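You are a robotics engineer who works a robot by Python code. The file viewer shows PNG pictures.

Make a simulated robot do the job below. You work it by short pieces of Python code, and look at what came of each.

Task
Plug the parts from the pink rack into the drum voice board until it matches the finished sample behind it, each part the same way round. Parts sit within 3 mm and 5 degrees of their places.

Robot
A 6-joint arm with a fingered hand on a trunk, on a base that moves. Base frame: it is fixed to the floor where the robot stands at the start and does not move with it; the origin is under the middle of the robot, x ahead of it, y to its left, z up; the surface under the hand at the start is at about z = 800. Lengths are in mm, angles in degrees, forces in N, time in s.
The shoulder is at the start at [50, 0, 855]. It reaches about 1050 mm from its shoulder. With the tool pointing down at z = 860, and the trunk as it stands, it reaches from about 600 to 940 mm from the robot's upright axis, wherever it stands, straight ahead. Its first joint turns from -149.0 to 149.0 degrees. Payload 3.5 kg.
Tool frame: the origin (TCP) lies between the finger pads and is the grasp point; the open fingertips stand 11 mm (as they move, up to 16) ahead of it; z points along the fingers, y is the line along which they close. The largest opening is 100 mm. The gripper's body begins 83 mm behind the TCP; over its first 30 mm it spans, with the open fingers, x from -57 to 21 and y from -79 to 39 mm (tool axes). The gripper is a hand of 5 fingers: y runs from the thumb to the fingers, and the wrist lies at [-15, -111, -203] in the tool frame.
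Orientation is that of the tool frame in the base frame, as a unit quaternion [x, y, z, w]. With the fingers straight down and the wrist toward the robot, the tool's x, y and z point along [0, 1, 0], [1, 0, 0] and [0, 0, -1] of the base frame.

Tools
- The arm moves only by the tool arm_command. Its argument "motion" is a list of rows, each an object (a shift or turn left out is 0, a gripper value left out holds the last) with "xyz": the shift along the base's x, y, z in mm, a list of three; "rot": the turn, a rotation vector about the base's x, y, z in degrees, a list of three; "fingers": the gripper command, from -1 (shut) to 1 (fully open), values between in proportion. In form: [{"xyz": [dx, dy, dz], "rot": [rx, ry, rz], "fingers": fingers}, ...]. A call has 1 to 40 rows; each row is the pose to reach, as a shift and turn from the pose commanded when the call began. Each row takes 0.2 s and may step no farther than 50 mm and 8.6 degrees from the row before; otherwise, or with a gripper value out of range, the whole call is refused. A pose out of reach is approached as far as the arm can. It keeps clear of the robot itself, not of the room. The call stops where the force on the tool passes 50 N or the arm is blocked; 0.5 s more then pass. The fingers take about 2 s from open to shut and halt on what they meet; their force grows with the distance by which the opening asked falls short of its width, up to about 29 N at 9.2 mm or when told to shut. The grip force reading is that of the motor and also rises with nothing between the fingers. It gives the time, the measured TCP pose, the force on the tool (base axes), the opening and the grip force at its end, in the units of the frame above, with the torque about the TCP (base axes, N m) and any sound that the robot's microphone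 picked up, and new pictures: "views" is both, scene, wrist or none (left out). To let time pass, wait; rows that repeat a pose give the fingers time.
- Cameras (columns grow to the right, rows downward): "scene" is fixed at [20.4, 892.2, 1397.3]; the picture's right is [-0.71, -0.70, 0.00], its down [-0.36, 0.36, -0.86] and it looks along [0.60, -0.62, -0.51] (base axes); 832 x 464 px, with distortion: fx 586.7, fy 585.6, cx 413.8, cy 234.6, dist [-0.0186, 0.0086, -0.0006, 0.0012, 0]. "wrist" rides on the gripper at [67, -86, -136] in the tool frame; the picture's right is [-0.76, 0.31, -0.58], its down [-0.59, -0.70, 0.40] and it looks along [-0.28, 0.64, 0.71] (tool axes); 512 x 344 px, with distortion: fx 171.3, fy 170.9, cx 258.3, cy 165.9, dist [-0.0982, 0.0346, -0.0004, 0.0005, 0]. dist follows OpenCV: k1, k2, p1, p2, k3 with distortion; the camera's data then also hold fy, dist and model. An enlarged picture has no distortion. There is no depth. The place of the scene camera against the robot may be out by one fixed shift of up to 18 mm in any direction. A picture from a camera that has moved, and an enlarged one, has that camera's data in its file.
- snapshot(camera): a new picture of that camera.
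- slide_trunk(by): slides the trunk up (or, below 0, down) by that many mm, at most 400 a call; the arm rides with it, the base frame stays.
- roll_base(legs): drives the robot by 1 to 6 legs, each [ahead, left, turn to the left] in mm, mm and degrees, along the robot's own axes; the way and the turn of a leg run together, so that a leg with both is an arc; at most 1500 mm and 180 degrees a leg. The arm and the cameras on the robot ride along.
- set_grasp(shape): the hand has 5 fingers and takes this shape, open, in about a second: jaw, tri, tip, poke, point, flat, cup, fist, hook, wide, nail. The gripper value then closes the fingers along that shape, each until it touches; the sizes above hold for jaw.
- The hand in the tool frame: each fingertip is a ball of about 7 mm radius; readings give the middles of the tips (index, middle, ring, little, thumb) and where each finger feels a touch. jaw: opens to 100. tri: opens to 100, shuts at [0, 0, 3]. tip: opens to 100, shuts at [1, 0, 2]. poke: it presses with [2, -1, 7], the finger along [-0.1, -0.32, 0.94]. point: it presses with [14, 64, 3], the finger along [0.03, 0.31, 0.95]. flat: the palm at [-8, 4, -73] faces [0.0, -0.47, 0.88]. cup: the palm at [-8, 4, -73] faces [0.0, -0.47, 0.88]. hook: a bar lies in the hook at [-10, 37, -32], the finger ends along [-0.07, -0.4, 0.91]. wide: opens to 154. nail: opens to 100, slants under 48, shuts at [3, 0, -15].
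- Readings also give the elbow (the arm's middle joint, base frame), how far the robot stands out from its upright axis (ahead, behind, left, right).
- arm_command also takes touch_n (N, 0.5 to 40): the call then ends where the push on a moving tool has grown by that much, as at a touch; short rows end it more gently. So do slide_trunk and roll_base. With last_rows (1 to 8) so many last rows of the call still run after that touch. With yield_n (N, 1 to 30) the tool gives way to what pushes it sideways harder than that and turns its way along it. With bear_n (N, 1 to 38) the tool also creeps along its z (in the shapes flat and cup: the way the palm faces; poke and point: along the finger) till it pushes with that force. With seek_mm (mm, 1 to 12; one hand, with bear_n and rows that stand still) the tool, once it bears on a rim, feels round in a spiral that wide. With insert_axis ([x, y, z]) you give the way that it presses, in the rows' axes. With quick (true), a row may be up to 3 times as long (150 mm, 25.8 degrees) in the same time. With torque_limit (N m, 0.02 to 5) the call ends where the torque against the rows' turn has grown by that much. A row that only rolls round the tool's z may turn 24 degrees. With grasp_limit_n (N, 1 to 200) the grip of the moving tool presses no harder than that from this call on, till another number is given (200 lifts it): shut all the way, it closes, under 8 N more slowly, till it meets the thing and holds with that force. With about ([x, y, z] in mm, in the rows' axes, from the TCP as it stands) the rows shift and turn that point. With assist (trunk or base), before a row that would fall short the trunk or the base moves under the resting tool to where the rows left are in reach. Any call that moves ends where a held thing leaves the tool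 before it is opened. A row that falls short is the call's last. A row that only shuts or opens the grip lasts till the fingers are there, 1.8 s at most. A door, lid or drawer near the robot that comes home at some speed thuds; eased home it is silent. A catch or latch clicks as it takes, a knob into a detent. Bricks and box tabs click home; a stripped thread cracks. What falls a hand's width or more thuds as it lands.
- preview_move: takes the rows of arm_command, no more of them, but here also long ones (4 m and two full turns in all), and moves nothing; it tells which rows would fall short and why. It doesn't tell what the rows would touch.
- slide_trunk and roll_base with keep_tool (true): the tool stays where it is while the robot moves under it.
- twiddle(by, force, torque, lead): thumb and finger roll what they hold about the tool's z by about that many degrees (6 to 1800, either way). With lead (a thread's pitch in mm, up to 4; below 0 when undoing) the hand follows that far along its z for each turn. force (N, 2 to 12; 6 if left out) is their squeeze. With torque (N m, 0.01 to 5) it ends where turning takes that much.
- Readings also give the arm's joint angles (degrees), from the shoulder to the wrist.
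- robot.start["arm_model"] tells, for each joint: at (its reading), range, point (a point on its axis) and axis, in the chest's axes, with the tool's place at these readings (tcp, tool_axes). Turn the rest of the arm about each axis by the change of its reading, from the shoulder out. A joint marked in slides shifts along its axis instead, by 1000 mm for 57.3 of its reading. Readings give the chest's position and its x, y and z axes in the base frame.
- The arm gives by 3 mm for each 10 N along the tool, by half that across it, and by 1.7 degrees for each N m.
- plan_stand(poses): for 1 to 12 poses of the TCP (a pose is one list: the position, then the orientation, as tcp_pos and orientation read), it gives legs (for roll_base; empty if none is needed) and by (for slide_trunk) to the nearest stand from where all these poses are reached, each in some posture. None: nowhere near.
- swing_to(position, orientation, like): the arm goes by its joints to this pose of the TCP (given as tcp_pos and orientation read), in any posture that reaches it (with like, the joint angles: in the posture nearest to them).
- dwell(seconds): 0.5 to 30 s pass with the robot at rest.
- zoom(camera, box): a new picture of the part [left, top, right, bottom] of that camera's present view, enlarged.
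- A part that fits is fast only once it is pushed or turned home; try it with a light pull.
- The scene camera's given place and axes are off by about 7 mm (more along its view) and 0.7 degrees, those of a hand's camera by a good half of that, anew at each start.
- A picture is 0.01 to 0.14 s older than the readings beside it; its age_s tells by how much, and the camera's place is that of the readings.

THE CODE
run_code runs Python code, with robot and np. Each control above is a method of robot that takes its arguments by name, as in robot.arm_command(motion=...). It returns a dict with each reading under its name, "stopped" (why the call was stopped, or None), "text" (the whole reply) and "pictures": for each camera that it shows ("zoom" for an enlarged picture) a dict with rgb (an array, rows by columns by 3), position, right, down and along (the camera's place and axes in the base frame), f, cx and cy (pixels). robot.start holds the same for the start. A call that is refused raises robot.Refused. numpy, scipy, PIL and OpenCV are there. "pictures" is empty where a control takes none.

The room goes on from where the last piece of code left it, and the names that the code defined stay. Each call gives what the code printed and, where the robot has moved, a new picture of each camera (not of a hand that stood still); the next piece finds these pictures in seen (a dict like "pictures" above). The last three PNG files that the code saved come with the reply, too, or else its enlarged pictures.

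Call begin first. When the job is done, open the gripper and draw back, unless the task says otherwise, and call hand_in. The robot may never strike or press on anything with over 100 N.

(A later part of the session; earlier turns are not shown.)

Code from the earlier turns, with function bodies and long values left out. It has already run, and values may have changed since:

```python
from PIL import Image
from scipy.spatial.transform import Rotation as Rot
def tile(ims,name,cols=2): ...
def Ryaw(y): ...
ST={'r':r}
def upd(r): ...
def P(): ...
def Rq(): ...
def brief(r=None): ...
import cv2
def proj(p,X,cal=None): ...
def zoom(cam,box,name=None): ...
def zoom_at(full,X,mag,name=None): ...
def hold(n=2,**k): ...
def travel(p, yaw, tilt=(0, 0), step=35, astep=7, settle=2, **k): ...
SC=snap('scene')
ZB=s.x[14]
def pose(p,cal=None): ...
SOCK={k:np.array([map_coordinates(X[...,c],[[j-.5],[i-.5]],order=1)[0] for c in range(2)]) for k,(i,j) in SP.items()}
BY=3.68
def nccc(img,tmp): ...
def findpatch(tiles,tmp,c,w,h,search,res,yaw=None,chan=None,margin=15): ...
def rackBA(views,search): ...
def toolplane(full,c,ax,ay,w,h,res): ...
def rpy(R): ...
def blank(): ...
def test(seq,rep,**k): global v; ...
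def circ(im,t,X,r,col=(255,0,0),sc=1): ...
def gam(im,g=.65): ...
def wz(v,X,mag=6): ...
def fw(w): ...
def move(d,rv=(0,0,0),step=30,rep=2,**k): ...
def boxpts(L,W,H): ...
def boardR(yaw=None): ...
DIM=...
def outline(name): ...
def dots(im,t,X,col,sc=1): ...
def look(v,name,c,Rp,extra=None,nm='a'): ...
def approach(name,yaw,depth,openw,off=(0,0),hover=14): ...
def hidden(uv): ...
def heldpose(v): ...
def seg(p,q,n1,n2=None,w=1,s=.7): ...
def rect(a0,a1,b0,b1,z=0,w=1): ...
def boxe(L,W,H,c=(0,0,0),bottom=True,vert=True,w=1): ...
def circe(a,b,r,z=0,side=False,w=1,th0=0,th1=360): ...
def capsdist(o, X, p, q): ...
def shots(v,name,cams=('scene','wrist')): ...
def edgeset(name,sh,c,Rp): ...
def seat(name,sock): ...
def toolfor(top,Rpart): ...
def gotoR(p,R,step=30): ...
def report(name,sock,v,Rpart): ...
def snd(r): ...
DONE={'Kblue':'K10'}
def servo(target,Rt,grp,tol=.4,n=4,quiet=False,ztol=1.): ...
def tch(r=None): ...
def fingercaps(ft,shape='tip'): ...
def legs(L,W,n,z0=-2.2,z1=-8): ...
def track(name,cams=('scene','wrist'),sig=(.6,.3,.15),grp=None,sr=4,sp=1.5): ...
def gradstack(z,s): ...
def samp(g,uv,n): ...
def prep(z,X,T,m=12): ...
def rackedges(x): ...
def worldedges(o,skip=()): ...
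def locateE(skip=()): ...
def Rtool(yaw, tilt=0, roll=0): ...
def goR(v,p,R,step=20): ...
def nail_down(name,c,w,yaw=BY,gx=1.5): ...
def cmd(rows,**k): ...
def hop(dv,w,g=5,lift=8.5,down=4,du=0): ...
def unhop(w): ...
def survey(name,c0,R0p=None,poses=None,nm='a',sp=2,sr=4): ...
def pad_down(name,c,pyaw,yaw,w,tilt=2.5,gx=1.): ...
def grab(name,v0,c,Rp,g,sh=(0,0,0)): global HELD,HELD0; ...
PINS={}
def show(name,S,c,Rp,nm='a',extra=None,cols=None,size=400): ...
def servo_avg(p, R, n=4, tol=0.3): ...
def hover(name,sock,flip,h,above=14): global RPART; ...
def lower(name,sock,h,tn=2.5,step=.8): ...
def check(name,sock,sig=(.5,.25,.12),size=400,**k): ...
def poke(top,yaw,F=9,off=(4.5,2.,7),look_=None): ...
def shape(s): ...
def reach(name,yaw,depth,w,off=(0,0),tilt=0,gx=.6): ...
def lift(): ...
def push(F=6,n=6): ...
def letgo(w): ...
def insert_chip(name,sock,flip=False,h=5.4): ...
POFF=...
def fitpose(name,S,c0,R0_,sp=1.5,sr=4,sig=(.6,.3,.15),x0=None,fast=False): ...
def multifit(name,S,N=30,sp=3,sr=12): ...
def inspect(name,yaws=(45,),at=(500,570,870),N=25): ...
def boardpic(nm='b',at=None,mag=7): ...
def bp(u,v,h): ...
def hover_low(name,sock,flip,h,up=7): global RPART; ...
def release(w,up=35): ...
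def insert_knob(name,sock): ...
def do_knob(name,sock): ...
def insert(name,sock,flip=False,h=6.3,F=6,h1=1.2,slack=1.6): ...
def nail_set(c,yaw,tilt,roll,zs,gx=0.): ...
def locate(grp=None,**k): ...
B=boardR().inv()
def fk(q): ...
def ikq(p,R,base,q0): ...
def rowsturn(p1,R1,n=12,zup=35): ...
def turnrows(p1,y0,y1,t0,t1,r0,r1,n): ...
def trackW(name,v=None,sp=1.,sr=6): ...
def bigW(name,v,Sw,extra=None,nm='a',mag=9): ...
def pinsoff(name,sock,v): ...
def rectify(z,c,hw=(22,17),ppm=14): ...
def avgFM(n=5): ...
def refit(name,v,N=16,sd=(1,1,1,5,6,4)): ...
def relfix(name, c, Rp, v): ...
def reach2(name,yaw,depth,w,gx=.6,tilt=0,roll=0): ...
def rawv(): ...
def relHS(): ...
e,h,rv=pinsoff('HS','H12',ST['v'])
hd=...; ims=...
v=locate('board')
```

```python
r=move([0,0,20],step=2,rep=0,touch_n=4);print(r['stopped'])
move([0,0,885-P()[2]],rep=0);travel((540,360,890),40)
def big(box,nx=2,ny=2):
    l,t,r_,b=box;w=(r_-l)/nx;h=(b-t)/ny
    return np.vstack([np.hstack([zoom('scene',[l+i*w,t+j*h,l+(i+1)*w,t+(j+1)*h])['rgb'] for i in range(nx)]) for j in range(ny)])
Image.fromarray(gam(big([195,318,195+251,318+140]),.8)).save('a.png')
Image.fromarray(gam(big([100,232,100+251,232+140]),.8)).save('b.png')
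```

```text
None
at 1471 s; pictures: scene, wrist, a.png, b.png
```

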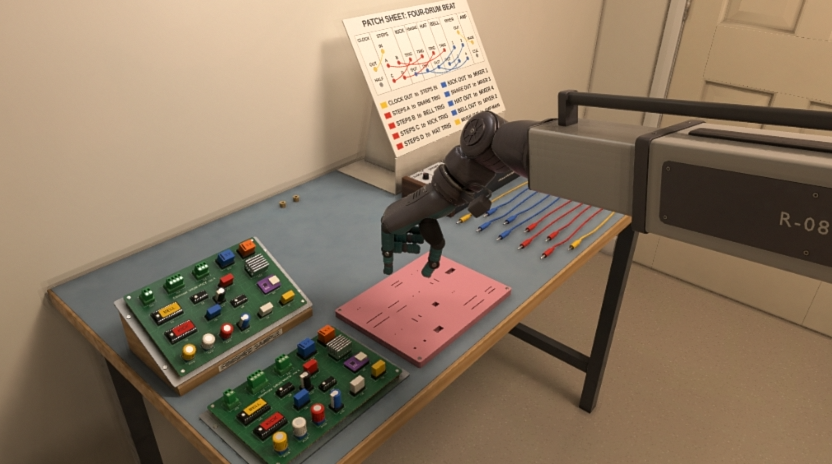

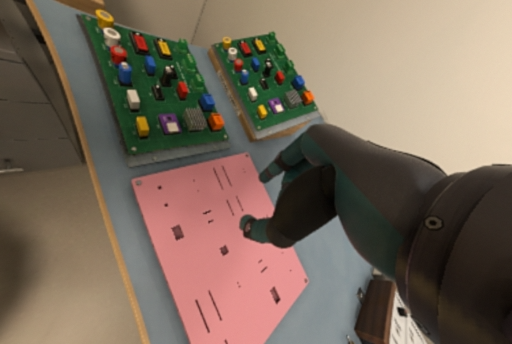

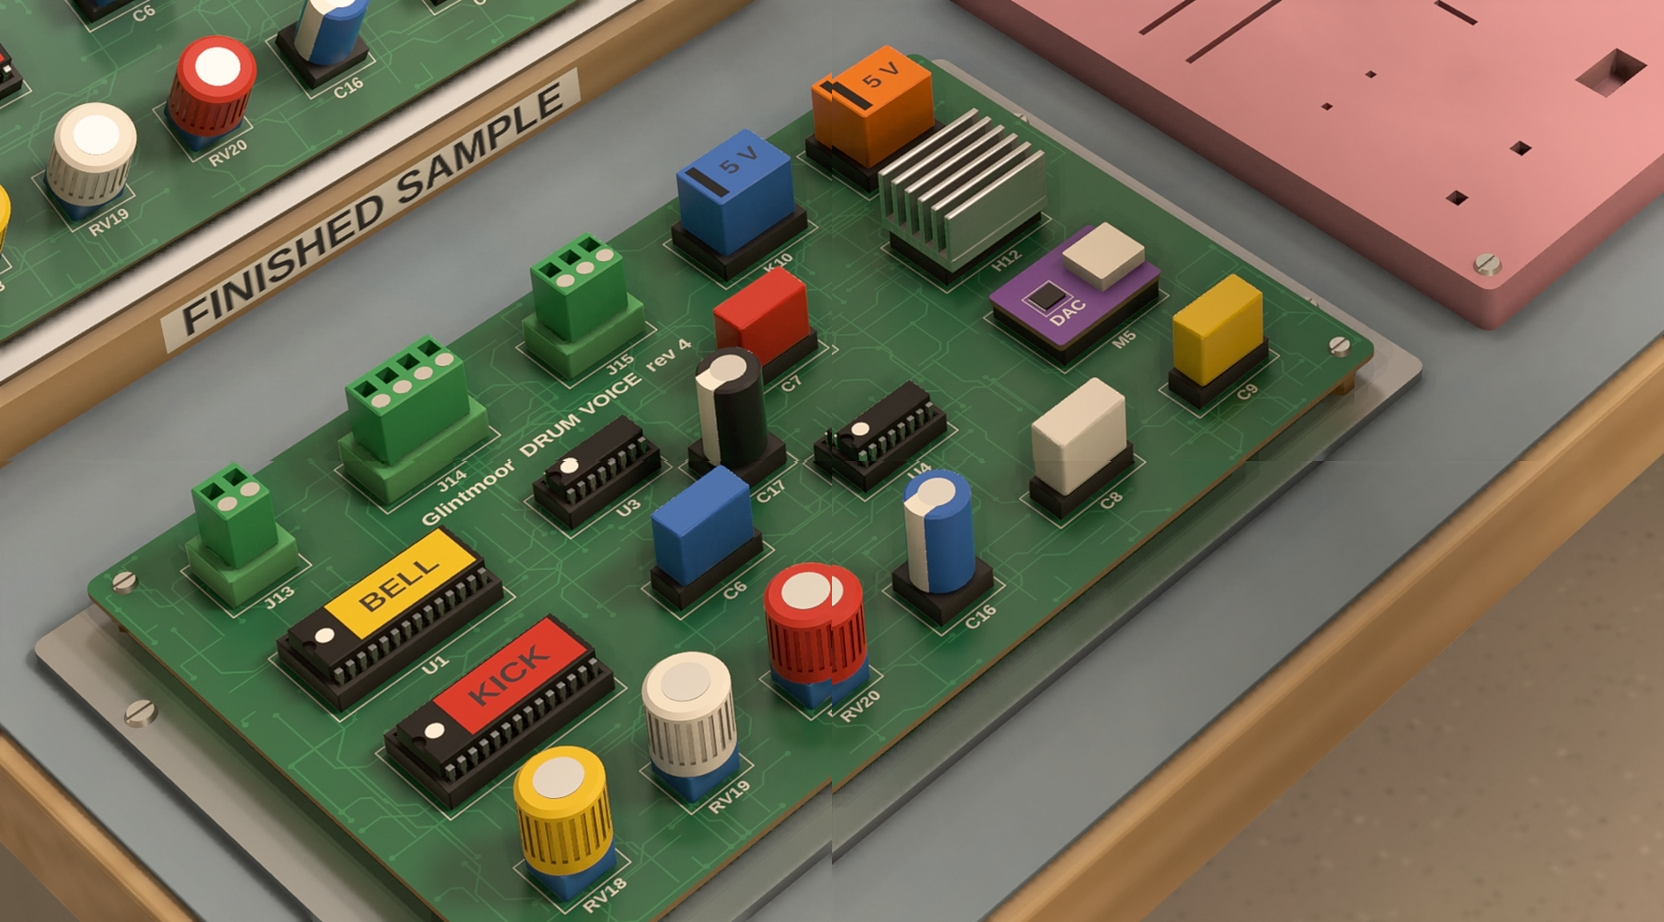

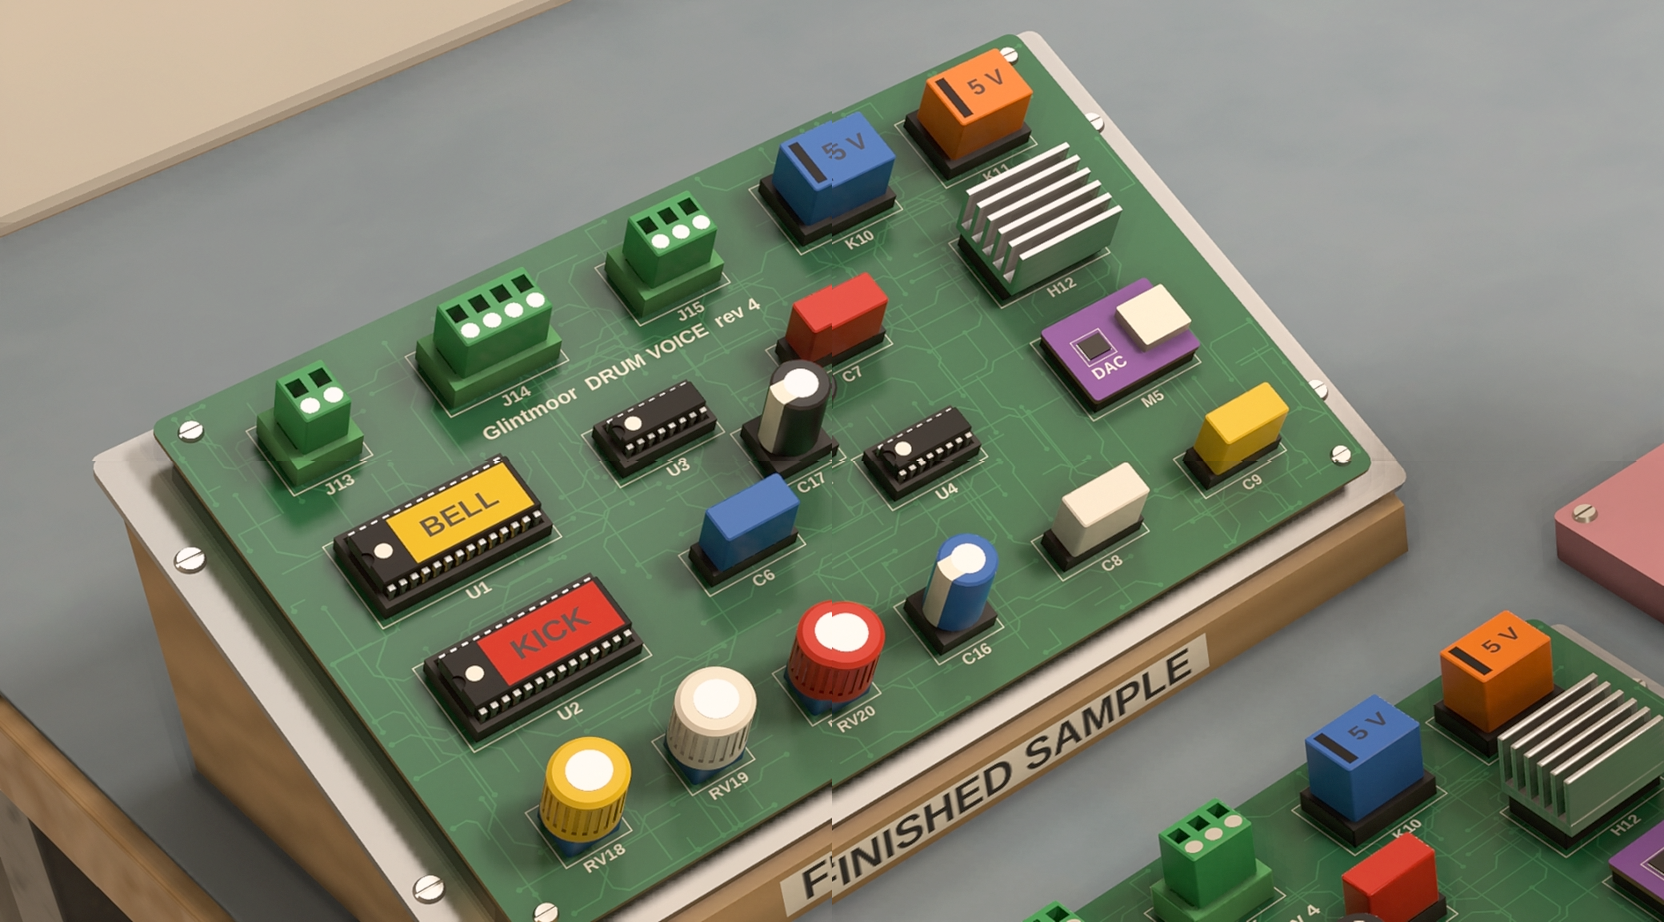

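```python
FLIP={'DAC':180,'KICK':180}
views=[]
for at,y in (((560,500,880),BY),((560,590,880),BY),((520,560,880),60)):
    travel(at,y);hold(1);v=locate('board');views.append(v)
    for n_,s_ in DONE.items():
        c=seat(n_,s_);uv_=proj(v['full'],c)
        if 25<uv_[0]<487 and 25<uv_[1]<320 and not hidden(uv_) and np.linalg.norm(pose(v['full'])[0]-c)<260:
            ST.setdefault('fin',{}).setdefault(n_,[]).append(dict(z=wz(v,c-[0,0,DIM[n_][2]/2],6.5 if DIM[n_][0]>25 else 8),p=np.zeros(3),R=Rot.identity()))
travel((540,360,890),40)
FIN={}
for n_,s_ in DONE.items():
    c=seat(n_,s_);Sx=ST['fin'].get(n_,[])+[dict(z=zoom_at(SC,c-[0,0,DIM[n_][2]/2],11),p=np.zeros(3),R=Rot.identity())]
    fl=FLIP.get(n_,0);best=None
    for fl in ([fl] if n_ in FLIP else (0,180)):
        o_=fitpose(n_,Sx,c,boardR(BY+fl),sp=1.5,sr=3,sig=(.5,.25,.12))
        if best is None or o_[3]<best[0][3]: best=(o_,fl)
    FIN[n_]=(Sx,best);x=best[0][2];print(f"{n_:8s}{s_:5s} views {len(Sx)} off {B.apply(x[:3]).round(1)} rot {x[3:].round(1)}")
Image.fromarray(gam(zoom_at(SC,np.r_[SOCK['C6'],ZB+8],3.4)['rgb'],.8)).save('a.png')
```

```text
Kblue   K10   views 2 off [ 0.1 -0.  -0.2] rot [1.  0.5 0.6]
DIPb    U4    views 4 off [ 0.  -0.1  0.1] rot [-0.3  1.5  0. ]
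Fcream  C8    views 4 off [ 0.1 -0.   0.3] rot [ 0.2 -0.7  0.3]
DIPa    U3    views 4 off [0.1 0.1 0. ] rot [ 0.5  1.5 -0.1]
Cblue   C16   views 4 off [-0.2 -0.1  0.5] rot [-0.1 -0.5 -0.5]
Cblack  C17   views 4 off [-0.3  0.   0.4] rot [ 0.8 -0.1 -1.4]
Fred    C7    views 3 off [0.  0.1 0.2] rot [-0.5  0.3  0.5]
BELL    U1    views 4 off [-0.   0.1  0.2] rot [-1.3  0.5  0.3]
Rknob   RV20  views 4 off [0.1 0.  0.2] rot [ 0.2 -0.  -0.5]
Wknob   RV19  views 4 off [-0.  0.  0.] rot [-0.3  0.3 -1.5]
Yknob   RV18  views 3 off [ 0.1 -0.   0.2] rot [-0.4  0.3 -0.3]
Korange K11   views 2 off [ 0.1 -0.1 -0.2] rot [-1.3 -0.6  0.4]
T4      J14   views 3 off [0.1 0.2 0.3] rot [ 1.6 -0.1  0. ]
T3      J15   views 2 off [-0.1  0.   0.3] rot [-1.5  0.4  0.1]
T2      J13   views 3 off [0.  0.1 0.4] rot [-1.6  0.9  0.3]
DAC     M5    views 3 off [-0.  -0.   0.4] rot [-1.1  0.9 -0.2]
KICK    U2    views 4 off [-0.  -0.1  0.3] rot [ 0.9 -0.   0.3]
Fblue   C6    views 4 off [0.  0.2 0.3] rot [-0.9  0.3  0.4]
Fyellow C9    views 3 off [0.1 0.1 0.4] rot [-0.8  1.1 -0.7]
HS      H12   views 4 off [-0.1  0.   0.1] rot [-0.1  0.   0.1]
at 1542 s; pictures: scene, wrist, a.png
```

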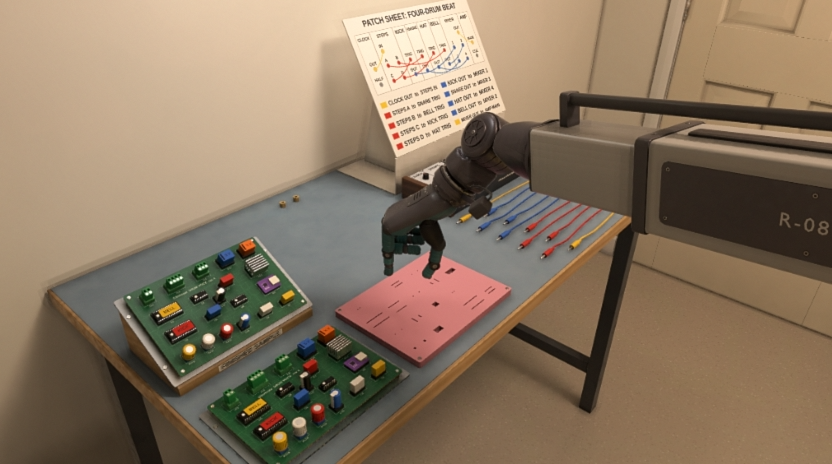

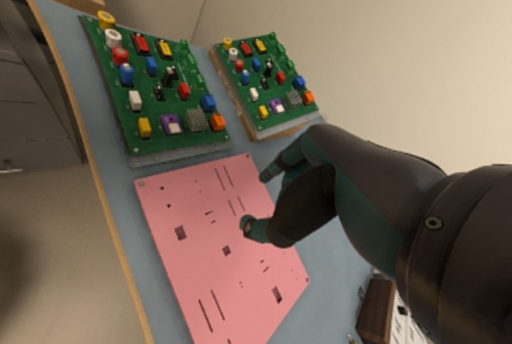

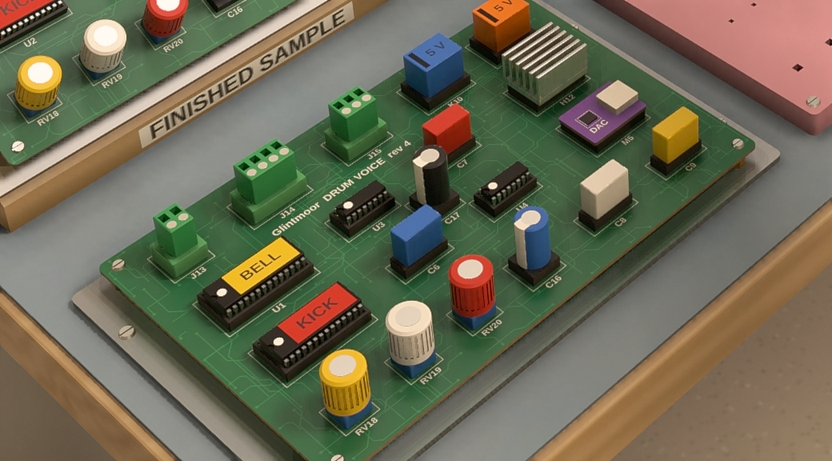

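```python
shape('poke');ims=[]
for n_,s_,y_ in (('Kblue','K10',90+BY),('Cblack','C17',90+BY),('DIPb','U4',BY)):
    if P()[2]<872: move([0,0,876-P()[2]],rep=0)
    top=seat(n_,s_);R=Ryaw(y_);p=top-R.apply(POFF);travel((p[0],p[1],876),y_,settle=0)
    hd,im=poke(top,y_,F=6.5,off=POFF);print(s_,hd);ims.append(im)
tile(ims,'a',3)
```

```text
touch [-0.9, 1.1, 0.2] ['touch: [[5.5, 5.2, 7.5], -, -, -, -]']
pressed [1.58, 1.2, 7.61] ['touch: [[5.6, 4.9, 7.9], -, -, -, -]'] [] dz 0.19
K10 []
touch [-0.3, -0.4, 0.7] ['touch: [[4.7, 4.8, 8.2], -, -, -, -]']
pressed [0.82, 0.11, 7.48] ['touch: [[6.1, 3.7, 8.0], -, -, -, -]'] [] dz 0.34
C17 []
touch [-0.3, 0.4, 0.8] ['touch: [[4.7, 4.9, 8.0], -, -, -, -]']
pressed [0.65, -0.44, 7.23] ['touch: [[6.0, 3.5, 8.7], -, -, -, -]'] [] dz 0.31
U4 []
at 1580 s; pictures: scene, wrist, a.png
```

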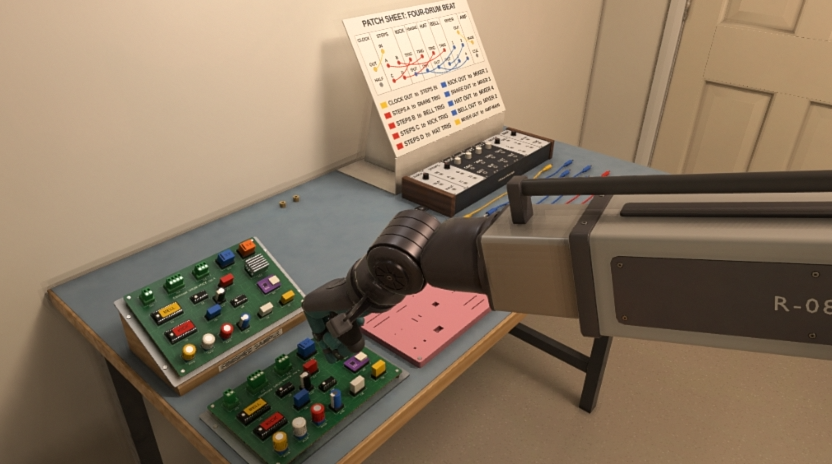

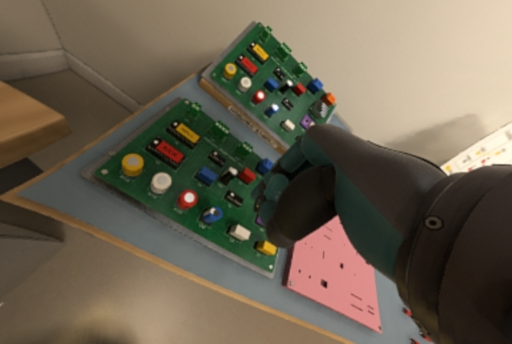

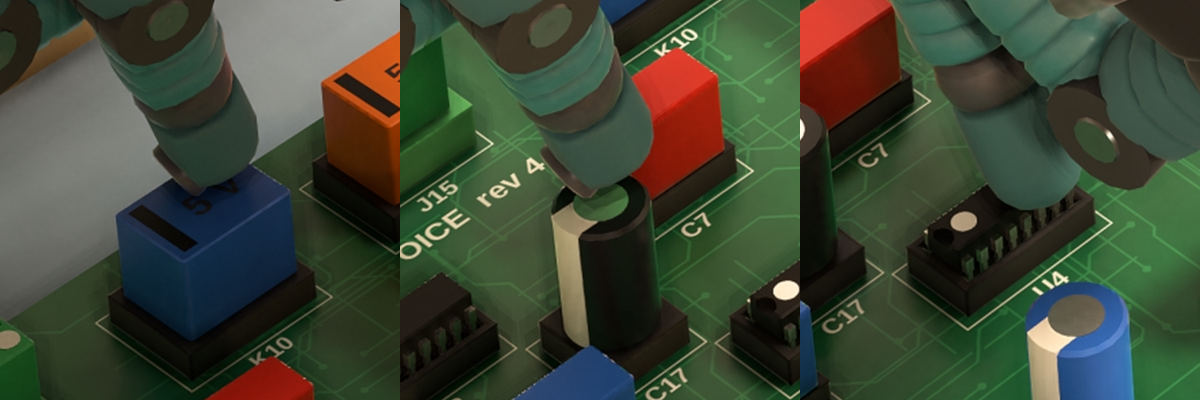

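```python
move([0,0,940-P()[2]],rep=0);travel((500,300,970),0)
upd(robot.set_grasp(shape='jaw'));r=cmd([{'fingers':1}]);print(brief(),tch())
Image.fromarray(gam(zoom_at(SC,np.r_[SOCK['C17']+[-5,5],ZB+8],3.5)['rgb'],.8)).resize((1248,692)).save('a.png')
Image.fromarray(gam(zoom('scene',[100,232,338,365])['rgb'],.8)).resize((1248,692)).save('b.png')
```

```text
t=1584.7 p=[500.6, 299.4, 967.9] rpy=[-0.32, -0.16, 0.0] F=[1.1, -0.5, -1.0] w=98.3 gf=0.0 stop=None []
at 1585 s; pictures: scene, wrist, a.png, b.png
```

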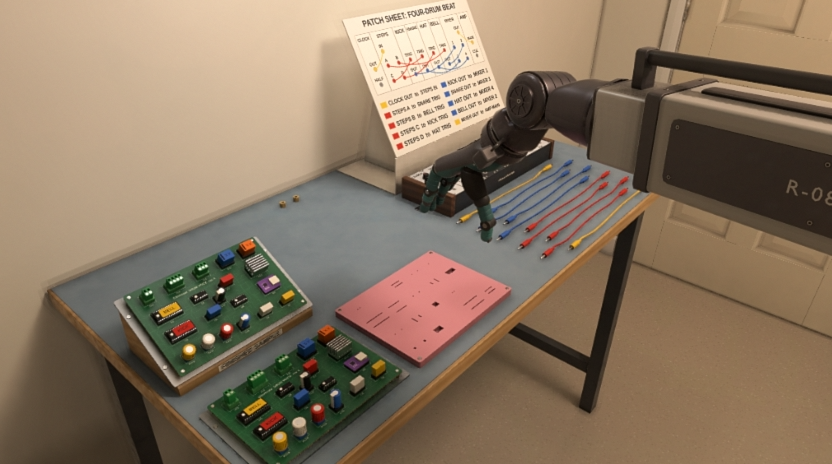

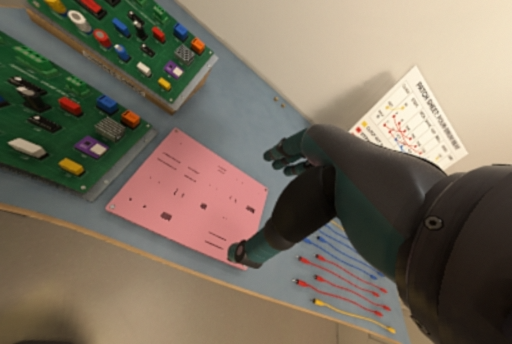

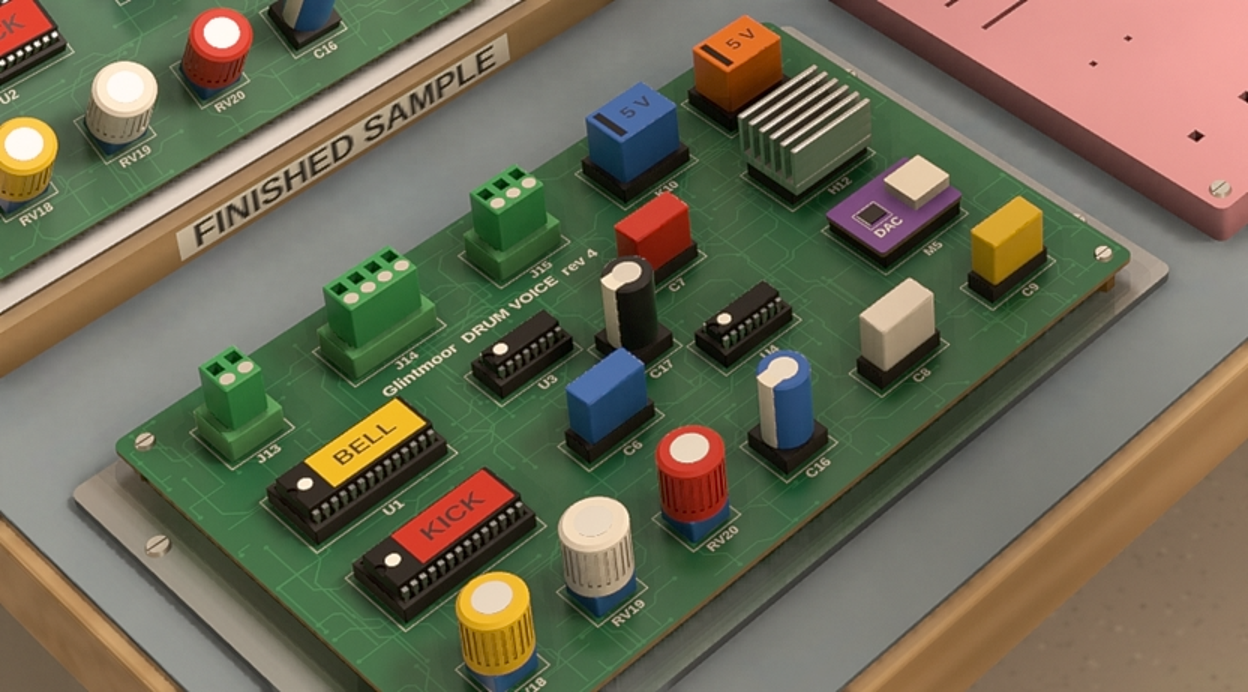

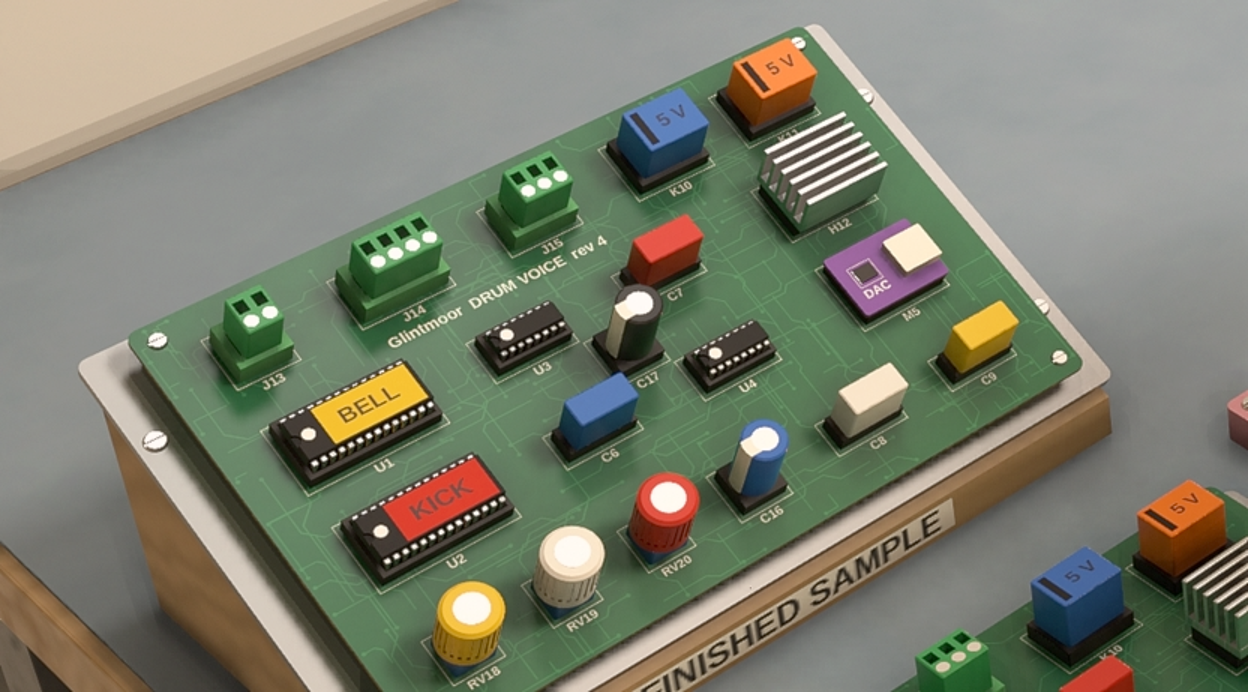

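Request:
hand_in()

```text
Handed in.
```

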